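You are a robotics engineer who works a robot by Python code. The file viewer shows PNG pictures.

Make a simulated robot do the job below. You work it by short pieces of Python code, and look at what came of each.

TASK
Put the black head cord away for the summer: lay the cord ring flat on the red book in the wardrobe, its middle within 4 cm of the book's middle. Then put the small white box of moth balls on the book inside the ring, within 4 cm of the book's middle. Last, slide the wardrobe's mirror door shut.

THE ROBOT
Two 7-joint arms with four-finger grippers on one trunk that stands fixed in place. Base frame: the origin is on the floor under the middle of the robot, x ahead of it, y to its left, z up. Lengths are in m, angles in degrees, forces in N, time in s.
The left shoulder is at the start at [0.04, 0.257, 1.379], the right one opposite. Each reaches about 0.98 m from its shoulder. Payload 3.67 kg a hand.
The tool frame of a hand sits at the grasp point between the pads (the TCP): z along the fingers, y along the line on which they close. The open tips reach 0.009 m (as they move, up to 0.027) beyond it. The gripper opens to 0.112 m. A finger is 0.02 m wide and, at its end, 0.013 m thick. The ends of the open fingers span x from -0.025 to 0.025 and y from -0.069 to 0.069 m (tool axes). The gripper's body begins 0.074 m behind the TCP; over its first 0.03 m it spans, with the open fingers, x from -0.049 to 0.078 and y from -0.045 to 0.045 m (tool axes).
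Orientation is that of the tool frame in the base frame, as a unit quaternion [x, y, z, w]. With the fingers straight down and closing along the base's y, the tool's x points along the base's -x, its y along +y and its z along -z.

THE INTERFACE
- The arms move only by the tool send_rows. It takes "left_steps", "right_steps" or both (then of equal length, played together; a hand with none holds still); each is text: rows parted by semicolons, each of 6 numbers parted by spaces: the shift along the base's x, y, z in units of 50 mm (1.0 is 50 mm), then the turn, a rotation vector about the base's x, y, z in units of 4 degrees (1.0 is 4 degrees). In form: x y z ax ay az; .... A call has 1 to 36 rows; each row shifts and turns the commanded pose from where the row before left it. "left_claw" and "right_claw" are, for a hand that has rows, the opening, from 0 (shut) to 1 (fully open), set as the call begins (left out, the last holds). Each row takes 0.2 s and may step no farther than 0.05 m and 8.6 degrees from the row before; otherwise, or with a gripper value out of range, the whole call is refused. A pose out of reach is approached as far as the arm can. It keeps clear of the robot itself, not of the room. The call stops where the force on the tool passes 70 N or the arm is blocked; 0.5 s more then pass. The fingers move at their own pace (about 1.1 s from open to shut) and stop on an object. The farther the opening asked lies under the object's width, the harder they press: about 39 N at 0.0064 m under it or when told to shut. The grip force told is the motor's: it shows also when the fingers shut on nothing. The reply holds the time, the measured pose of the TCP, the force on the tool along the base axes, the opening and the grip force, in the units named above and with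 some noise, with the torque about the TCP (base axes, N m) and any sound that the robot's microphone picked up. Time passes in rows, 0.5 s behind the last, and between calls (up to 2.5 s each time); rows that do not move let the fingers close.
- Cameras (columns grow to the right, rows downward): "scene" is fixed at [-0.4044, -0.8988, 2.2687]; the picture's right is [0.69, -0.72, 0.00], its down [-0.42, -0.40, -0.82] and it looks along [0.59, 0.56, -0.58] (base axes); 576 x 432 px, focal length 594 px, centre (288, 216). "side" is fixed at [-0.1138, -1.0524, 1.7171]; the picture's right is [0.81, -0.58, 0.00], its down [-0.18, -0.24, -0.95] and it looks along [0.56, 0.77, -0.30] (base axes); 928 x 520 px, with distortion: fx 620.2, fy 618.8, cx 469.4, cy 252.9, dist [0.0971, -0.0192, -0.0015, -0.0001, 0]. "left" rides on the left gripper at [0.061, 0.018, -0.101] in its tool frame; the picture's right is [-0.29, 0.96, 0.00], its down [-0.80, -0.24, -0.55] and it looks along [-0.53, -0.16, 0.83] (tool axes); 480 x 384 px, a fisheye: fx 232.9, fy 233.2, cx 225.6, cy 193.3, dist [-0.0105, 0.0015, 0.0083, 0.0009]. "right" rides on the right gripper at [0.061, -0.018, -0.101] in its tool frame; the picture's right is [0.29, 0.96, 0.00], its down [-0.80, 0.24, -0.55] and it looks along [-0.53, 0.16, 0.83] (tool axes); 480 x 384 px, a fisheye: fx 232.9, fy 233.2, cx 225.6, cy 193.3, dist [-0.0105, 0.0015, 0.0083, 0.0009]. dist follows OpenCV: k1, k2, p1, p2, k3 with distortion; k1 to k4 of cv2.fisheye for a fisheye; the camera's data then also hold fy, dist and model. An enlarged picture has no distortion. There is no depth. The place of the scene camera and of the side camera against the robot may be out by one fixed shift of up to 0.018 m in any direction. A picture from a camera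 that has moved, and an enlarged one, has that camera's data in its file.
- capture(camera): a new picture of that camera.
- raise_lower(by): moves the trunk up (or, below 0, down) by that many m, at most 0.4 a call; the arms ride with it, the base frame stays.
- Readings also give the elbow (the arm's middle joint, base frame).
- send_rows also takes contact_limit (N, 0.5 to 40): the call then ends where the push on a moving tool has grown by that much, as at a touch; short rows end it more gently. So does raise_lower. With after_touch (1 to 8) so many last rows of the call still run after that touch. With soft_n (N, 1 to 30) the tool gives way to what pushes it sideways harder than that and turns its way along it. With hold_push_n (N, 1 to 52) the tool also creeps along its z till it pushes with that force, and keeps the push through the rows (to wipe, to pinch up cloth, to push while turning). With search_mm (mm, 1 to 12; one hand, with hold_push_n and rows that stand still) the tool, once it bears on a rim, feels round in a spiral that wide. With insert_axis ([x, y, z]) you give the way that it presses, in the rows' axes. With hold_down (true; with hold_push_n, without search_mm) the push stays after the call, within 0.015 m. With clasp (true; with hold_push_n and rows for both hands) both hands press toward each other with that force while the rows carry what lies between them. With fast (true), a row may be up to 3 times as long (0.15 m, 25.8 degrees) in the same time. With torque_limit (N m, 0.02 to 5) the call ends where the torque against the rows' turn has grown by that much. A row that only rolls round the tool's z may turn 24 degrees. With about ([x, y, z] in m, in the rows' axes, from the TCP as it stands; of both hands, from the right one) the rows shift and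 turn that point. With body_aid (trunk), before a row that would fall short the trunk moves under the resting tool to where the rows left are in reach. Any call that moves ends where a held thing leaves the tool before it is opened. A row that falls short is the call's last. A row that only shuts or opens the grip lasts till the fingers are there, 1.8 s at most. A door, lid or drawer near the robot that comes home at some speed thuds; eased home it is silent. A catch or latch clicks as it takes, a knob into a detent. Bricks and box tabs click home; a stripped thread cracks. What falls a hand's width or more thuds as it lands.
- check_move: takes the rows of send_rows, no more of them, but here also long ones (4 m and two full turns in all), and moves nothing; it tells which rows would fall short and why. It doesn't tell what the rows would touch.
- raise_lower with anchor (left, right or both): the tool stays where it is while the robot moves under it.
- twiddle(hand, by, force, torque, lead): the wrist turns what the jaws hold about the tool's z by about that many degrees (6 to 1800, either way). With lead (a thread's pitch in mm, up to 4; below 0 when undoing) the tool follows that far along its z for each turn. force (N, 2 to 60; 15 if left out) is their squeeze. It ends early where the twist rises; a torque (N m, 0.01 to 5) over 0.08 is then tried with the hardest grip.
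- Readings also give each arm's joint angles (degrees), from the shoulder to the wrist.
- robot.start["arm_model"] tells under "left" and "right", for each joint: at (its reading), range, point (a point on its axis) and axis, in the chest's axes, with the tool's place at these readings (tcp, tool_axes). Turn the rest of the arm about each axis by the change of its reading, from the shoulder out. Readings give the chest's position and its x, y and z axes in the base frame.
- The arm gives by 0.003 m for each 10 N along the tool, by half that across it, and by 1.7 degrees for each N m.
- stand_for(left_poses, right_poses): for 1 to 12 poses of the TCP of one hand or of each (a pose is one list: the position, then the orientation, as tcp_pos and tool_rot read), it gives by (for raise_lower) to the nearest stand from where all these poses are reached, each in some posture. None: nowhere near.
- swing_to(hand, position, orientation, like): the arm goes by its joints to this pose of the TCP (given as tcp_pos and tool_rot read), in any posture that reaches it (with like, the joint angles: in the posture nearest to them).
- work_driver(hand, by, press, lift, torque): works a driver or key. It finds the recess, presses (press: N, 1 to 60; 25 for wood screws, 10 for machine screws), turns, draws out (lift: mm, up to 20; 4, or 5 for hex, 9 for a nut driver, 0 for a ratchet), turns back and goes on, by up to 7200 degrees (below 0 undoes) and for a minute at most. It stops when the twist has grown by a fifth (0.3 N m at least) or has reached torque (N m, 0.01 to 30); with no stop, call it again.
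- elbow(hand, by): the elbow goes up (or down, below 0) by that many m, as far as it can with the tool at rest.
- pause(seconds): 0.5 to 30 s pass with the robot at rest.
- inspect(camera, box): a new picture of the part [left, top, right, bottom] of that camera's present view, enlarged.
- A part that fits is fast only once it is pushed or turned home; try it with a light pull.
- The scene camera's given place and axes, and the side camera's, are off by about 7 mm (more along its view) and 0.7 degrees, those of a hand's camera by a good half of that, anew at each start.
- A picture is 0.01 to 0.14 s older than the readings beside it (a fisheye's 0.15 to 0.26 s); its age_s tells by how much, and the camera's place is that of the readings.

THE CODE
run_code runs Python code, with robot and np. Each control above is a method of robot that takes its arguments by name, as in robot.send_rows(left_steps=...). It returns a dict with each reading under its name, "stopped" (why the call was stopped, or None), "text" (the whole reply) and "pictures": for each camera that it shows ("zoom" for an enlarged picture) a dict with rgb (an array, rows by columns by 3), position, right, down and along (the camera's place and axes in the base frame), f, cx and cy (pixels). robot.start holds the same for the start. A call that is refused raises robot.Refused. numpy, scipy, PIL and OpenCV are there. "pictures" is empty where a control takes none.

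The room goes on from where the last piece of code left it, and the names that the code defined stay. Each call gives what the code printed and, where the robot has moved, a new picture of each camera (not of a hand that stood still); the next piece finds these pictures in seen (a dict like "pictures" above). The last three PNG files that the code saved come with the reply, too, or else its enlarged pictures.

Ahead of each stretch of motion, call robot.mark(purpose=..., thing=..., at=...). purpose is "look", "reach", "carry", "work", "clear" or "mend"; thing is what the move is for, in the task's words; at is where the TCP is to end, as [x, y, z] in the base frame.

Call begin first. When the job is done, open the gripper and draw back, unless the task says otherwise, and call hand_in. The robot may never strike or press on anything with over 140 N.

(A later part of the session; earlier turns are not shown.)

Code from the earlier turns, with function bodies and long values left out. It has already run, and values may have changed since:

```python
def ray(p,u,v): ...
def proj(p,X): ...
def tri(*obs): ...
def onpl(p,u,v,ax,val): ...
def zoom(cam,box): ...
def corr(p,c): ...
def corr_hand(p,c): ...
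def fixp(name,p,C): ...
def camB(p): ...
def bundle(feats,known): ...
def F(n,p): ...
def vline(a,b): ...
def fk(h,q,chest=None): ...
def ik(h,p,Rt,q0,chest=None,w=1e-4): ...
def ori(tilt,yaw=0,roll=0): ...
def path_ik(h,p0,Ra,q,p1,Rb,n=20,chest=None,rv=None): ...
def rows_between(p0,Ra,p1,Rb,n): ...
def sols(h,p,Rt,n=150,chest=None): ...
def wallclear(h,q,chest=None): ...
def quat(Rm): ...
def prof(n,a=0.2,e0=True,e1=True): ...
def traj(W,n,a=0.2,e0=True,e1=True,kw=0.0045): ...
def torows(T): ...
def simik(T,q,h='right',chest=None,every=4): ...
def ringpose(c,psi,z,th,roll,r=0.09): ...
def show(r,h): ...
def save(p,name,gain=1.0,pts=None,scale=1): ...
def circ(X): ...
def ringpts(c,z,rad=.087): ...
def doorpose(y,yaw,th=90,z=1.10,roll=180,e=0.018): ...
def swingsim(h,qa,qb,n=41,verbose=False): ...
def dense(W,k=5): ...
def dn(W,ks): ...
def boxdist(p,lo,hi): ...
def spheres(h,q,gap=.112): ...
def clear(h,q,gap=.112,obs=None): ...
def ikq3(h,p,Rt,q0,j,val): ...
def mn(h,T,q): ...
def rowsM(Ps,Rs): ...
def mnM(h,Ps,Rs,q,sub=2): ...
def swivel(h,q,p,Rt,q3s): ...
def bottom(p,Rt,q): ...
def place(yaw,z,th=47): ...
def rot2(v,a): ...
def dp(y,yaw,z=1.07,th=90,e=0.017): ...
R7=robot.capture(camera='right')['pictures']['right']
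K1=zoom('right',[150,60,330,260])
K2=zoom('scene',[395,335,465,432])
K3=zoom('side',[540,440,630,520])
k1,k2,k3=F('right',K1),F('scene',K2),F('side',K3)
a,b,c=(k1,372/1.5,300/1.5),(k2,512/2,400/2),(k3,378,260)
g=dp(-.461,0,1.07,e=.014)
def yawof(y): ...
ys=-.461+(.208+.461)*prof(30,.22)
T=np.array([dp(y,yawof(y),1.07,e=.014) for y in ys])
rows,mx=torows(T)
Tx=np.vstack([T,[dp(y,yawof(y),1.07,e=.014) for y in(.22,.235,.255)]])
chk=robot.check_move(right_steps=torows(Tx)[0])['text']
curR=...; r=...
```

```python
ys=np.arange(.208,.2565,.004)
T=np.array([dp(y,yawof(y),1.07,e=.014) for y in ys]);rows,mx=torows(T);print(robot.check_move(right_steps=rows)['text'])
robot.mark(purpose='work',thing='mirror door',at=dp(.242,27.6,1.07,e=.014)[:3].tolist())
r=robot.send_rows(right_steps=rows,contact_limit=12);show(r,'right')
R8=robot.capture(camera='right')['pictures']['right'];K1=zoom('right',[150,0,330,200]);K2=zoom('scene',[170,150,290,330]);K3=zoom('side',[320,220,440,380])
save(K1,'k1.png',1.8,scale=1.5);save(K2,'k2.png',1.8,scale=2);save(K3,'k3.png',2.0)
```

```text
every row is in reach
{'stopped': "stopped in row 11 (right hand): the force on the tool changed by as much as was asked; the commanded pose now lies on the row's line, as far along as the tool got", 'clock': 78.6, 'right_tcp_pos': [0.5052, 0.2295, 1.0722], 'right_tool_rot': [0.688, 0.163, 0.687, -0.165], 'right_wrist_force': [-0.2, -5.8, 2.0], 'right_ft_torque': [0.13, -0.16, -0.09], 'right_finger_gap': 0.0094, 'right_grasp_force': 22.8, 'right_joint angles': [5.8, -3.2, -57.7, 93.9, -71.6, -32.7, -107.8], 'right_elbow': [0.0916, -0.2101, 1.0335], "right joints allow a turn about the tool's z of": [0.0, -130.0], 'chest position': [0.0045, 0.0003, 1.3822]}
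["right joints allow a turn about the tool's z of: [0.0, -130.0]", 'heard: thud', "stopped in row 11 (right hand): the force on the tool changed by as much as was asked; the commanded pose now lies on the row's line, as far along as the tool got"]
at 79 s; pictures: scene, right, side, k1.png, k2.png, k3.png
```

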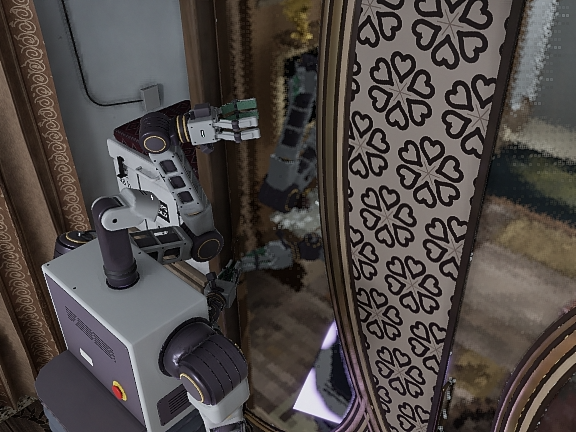

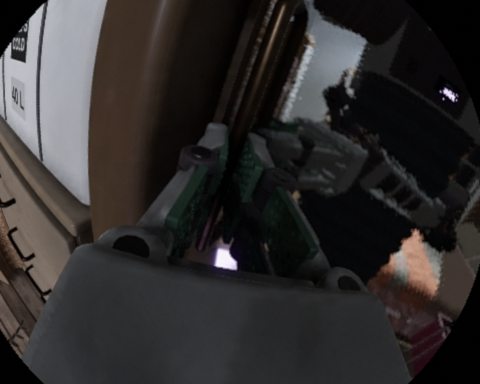

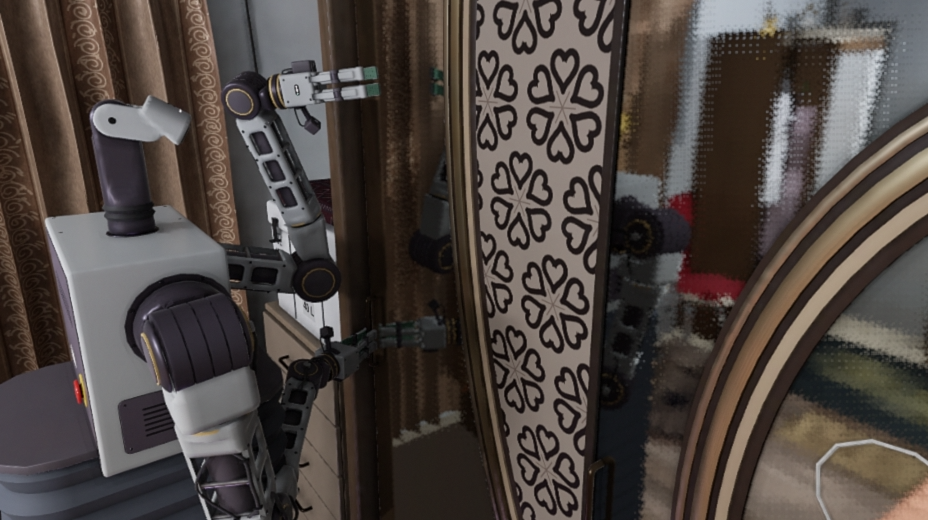

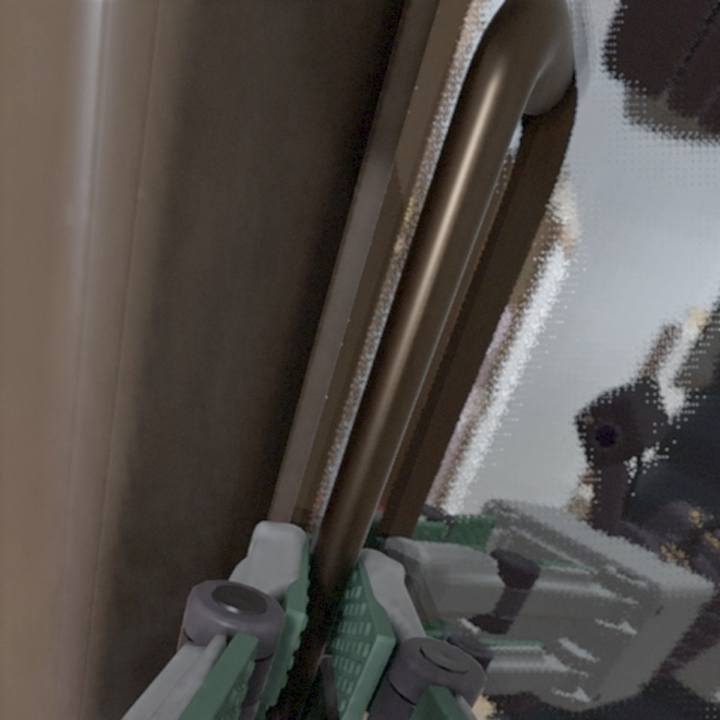

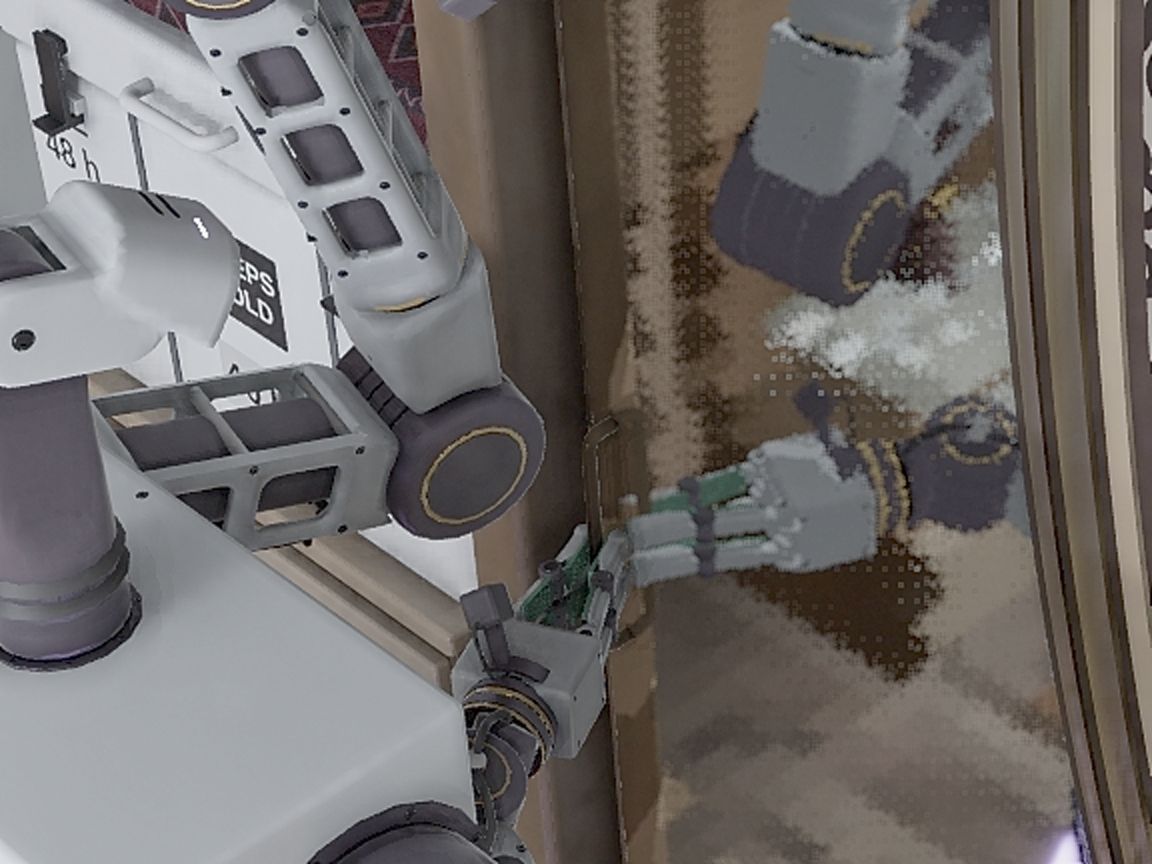

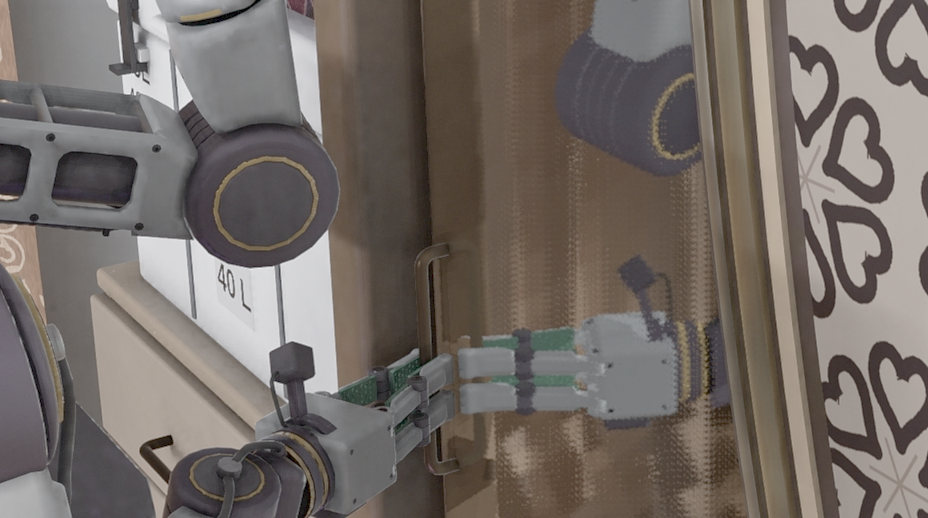

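```python
yw=27.6;curR=np.r_[r['right_tcp_pos'],90,yw,180];zt=ori(90,yw,180)[:,2]
b1=curR.copy();b1[:3]-=0.04*zt
Tb=np.vstack([curR,curR,traj([curR,b1],4,a=.5,e1=False)])
end=np.array([.41,.02,1.07,90,38,180])
Te=traj([b1,[.44,.14,1.07,90,32,180],end],9,a=.4)
chk=robot.check_move(right_steps=torows(np.vstack([Tb,Te[1:]]))[0])['text'];print(chk)
if 'every row' in chk:
    robot.mark(purpose='clear',thing='mirror door',at=end[:3].tolist())
    r=robot.send_rows(right_steps=torows(Tb)[0],right_claw=0.02/0.112);show(r,'right')
    R9=robot.capture(camera='right')['pictures']['right'];K4=zoom('right',[150,0,330,240]);K4['B']=camB(R9);save(K4,'k4.png',1.8,scale=1.5)
```

```text
every row is in reach
{'stopped': None, 'clock': 81.7, 'right_tcp_pos': [0.469, 0.2147, 1.0705], 'right_tool_rot': [0.688, 0.169, 0.685, -0.17], 'right_wrist_force': [-0.5, 0.0, 0.2], 'right_ft_torque': [-0.03, -0.01, 0.0], 'right_finger_gap': 0.0202, 'right_grasp_force': 0.0, 'right_joint angles': [4.9, 2.4, -61.9, 100.1, -70.2, -36.4, -107.4], 'right_elbow': [0.0851, -0.2428, 1.0289], "right joints allow a turn about the tool's z of": [0.0, -130.0], 'chest position': [0.0049, 0.0007, 1.3823]}
["right joints allow a turn about the tool's z of: [0.0, -130.0]"]
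at 82 s; pictures: scene, right, side, k4.png
```

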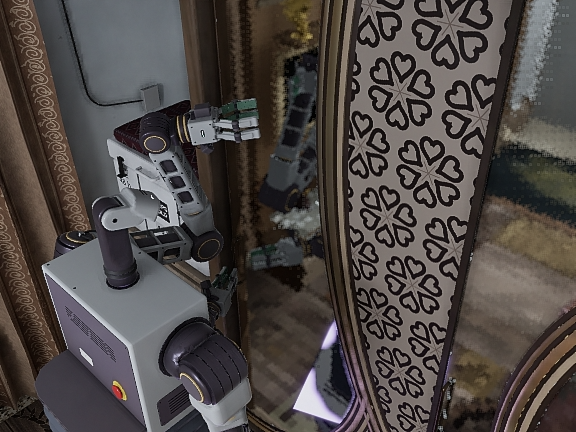

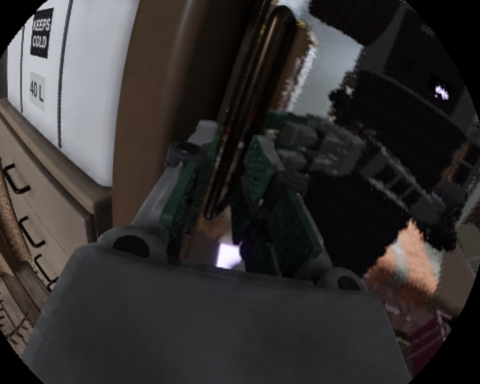

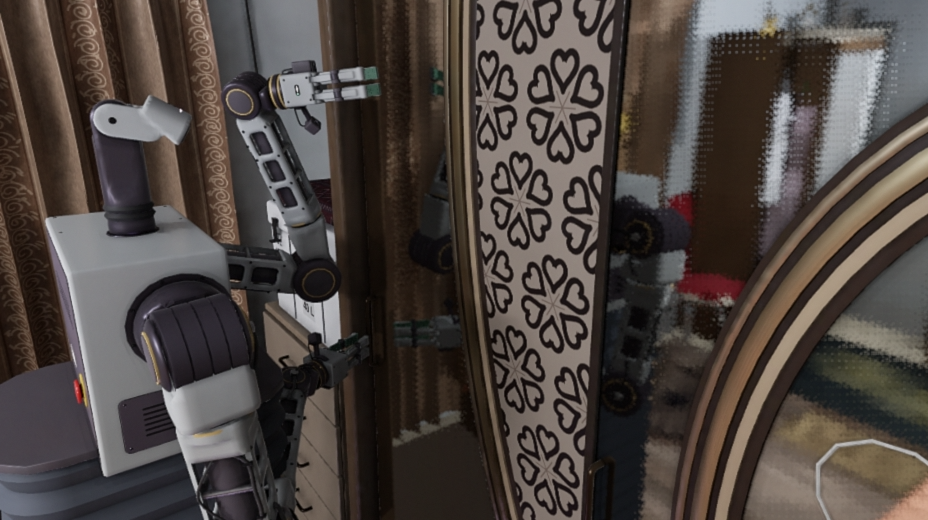

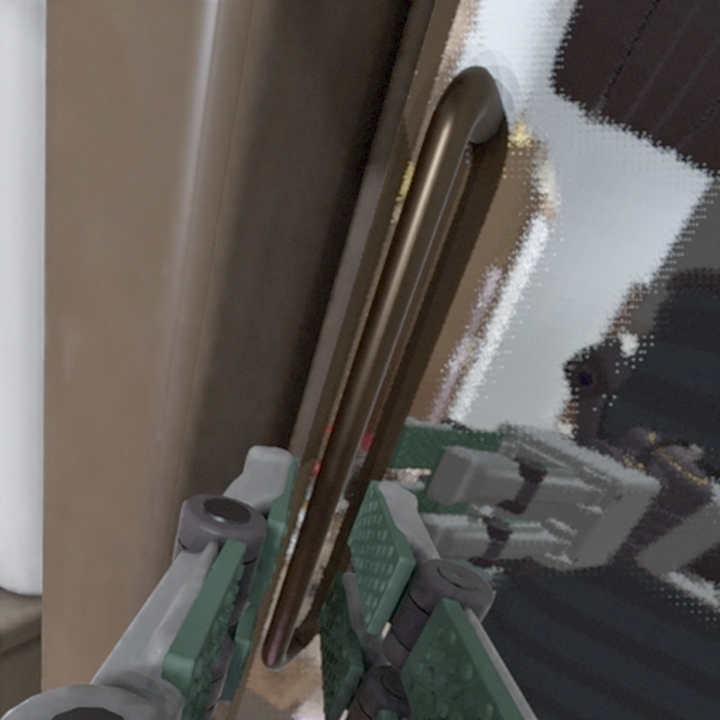

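```python
Te=traj([b1,[.44,.14,1.07,90,32,180],end],9,a=.45,e0=False);rows,mx=torows(Te);chk=robot.check_move(right_steps=rows)['text'];print(mx,chk)
if 'every row' in chk:
    robot.mark(purpose='clear',thing='mirror door',at=end[:3].tolist())
    r=robot.send_rows(right_steps=rows,right_claw=1.0);show(r,'right');print(r['left_tcp_pos'],r['left_wrist_force'],r['left_finger_gap'])
    K3b=zoom('side',[320,220,440,380]);save(K3b,'k3.png',2.0)
    K5=zoom('scene',[190,0,290,110]);X=np.array([[.545,y,z] for y in(.268,.248) for z in(1.75,1.8,1.85)]);save(K5,'k5.png',2.0,scale=1.5,pts=proj(F('scene',K5),X))
    K6=zoom('side',[555,415,625,520]);save(K6,'k6.png',1.8)
    k3=F('side',K3b);print(onpl(k3,421,290,0,.519))
```

```text
[np.float64(0.02659608834719733), np.float64(1.5728583179280324)] every row is in reach
{'stopped': None, 'clock': 84.6, 'right_tcp_pos': [0.4095, 0.0236, 1.0689], 'right_tool_rot': [0.668, 0.231, 0.668, -0.234], 'right_wrist_force': [-0.5, -0.8, 0.2], 'right_ft_torque': [0.03, -0.02, 0.0], 'right_finger_gap': 0.1119, 'right_grasp_force': 0.1, 'right_joint angles': [-7.4, 38.3, -51.3, 127.1, -70.8, -21.3, -92.8], 'right_elbow': [0.0194, -0.4567, 1.0859], "right joints allow a turn about the tool's z of": [350.0, -90.0], 'chest position': [0.0038, -0.0011, 1.3827]}
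["right joints allow a turn about the tool's z of: [350.0, -90.0]"]
[0.4308, 0.0297, 1.6907] [-0.4, 0.1, 0.6] 0.0852
[0.519 0.244 1.149]
at 85 s; pictures: scene, right, side, k3.png, k5.png, k6.png
```

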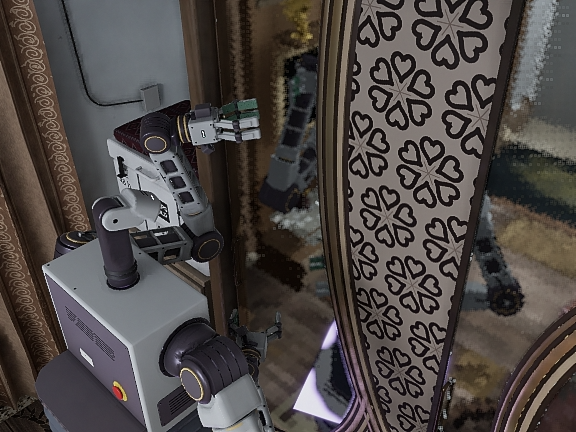

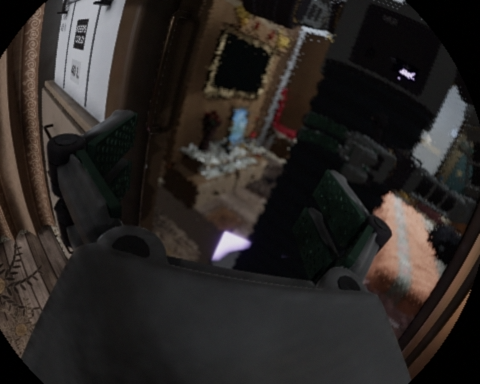

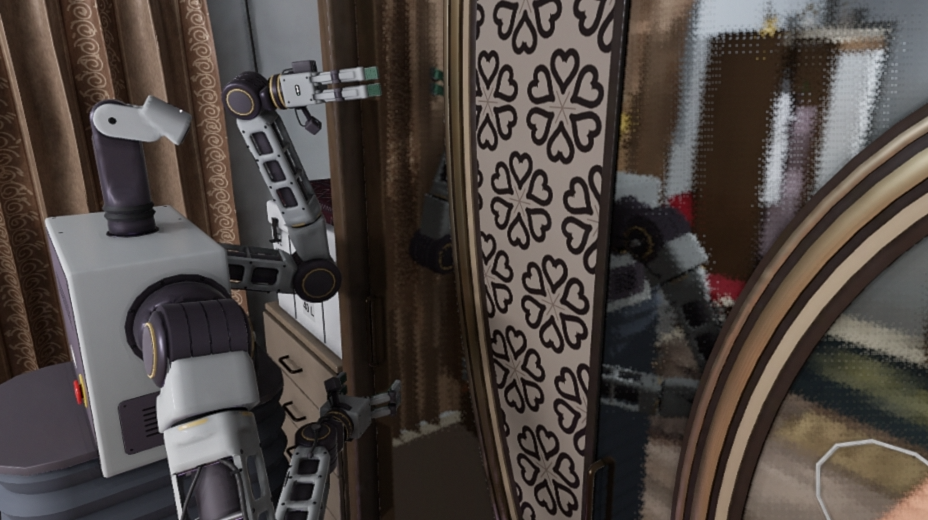

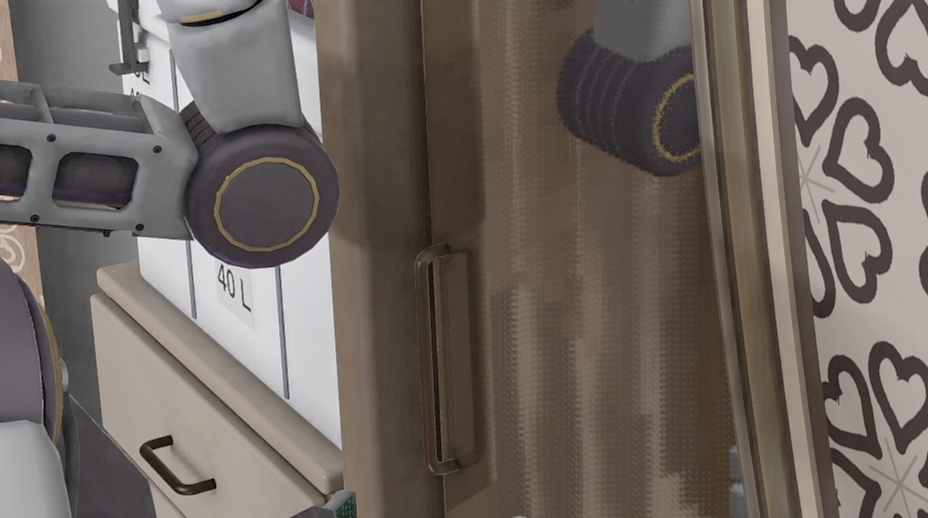

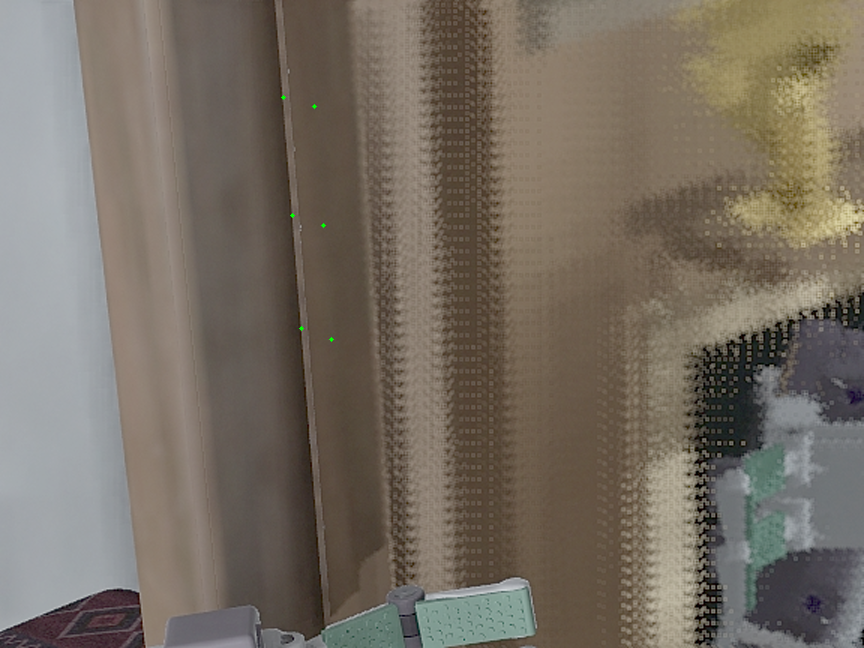

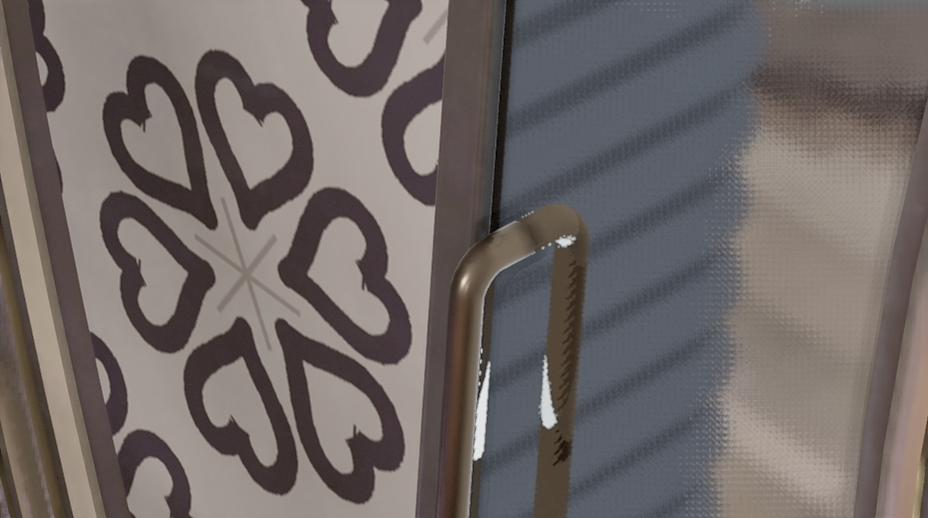

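Request:
hand_in()

```text
Handed in.
```

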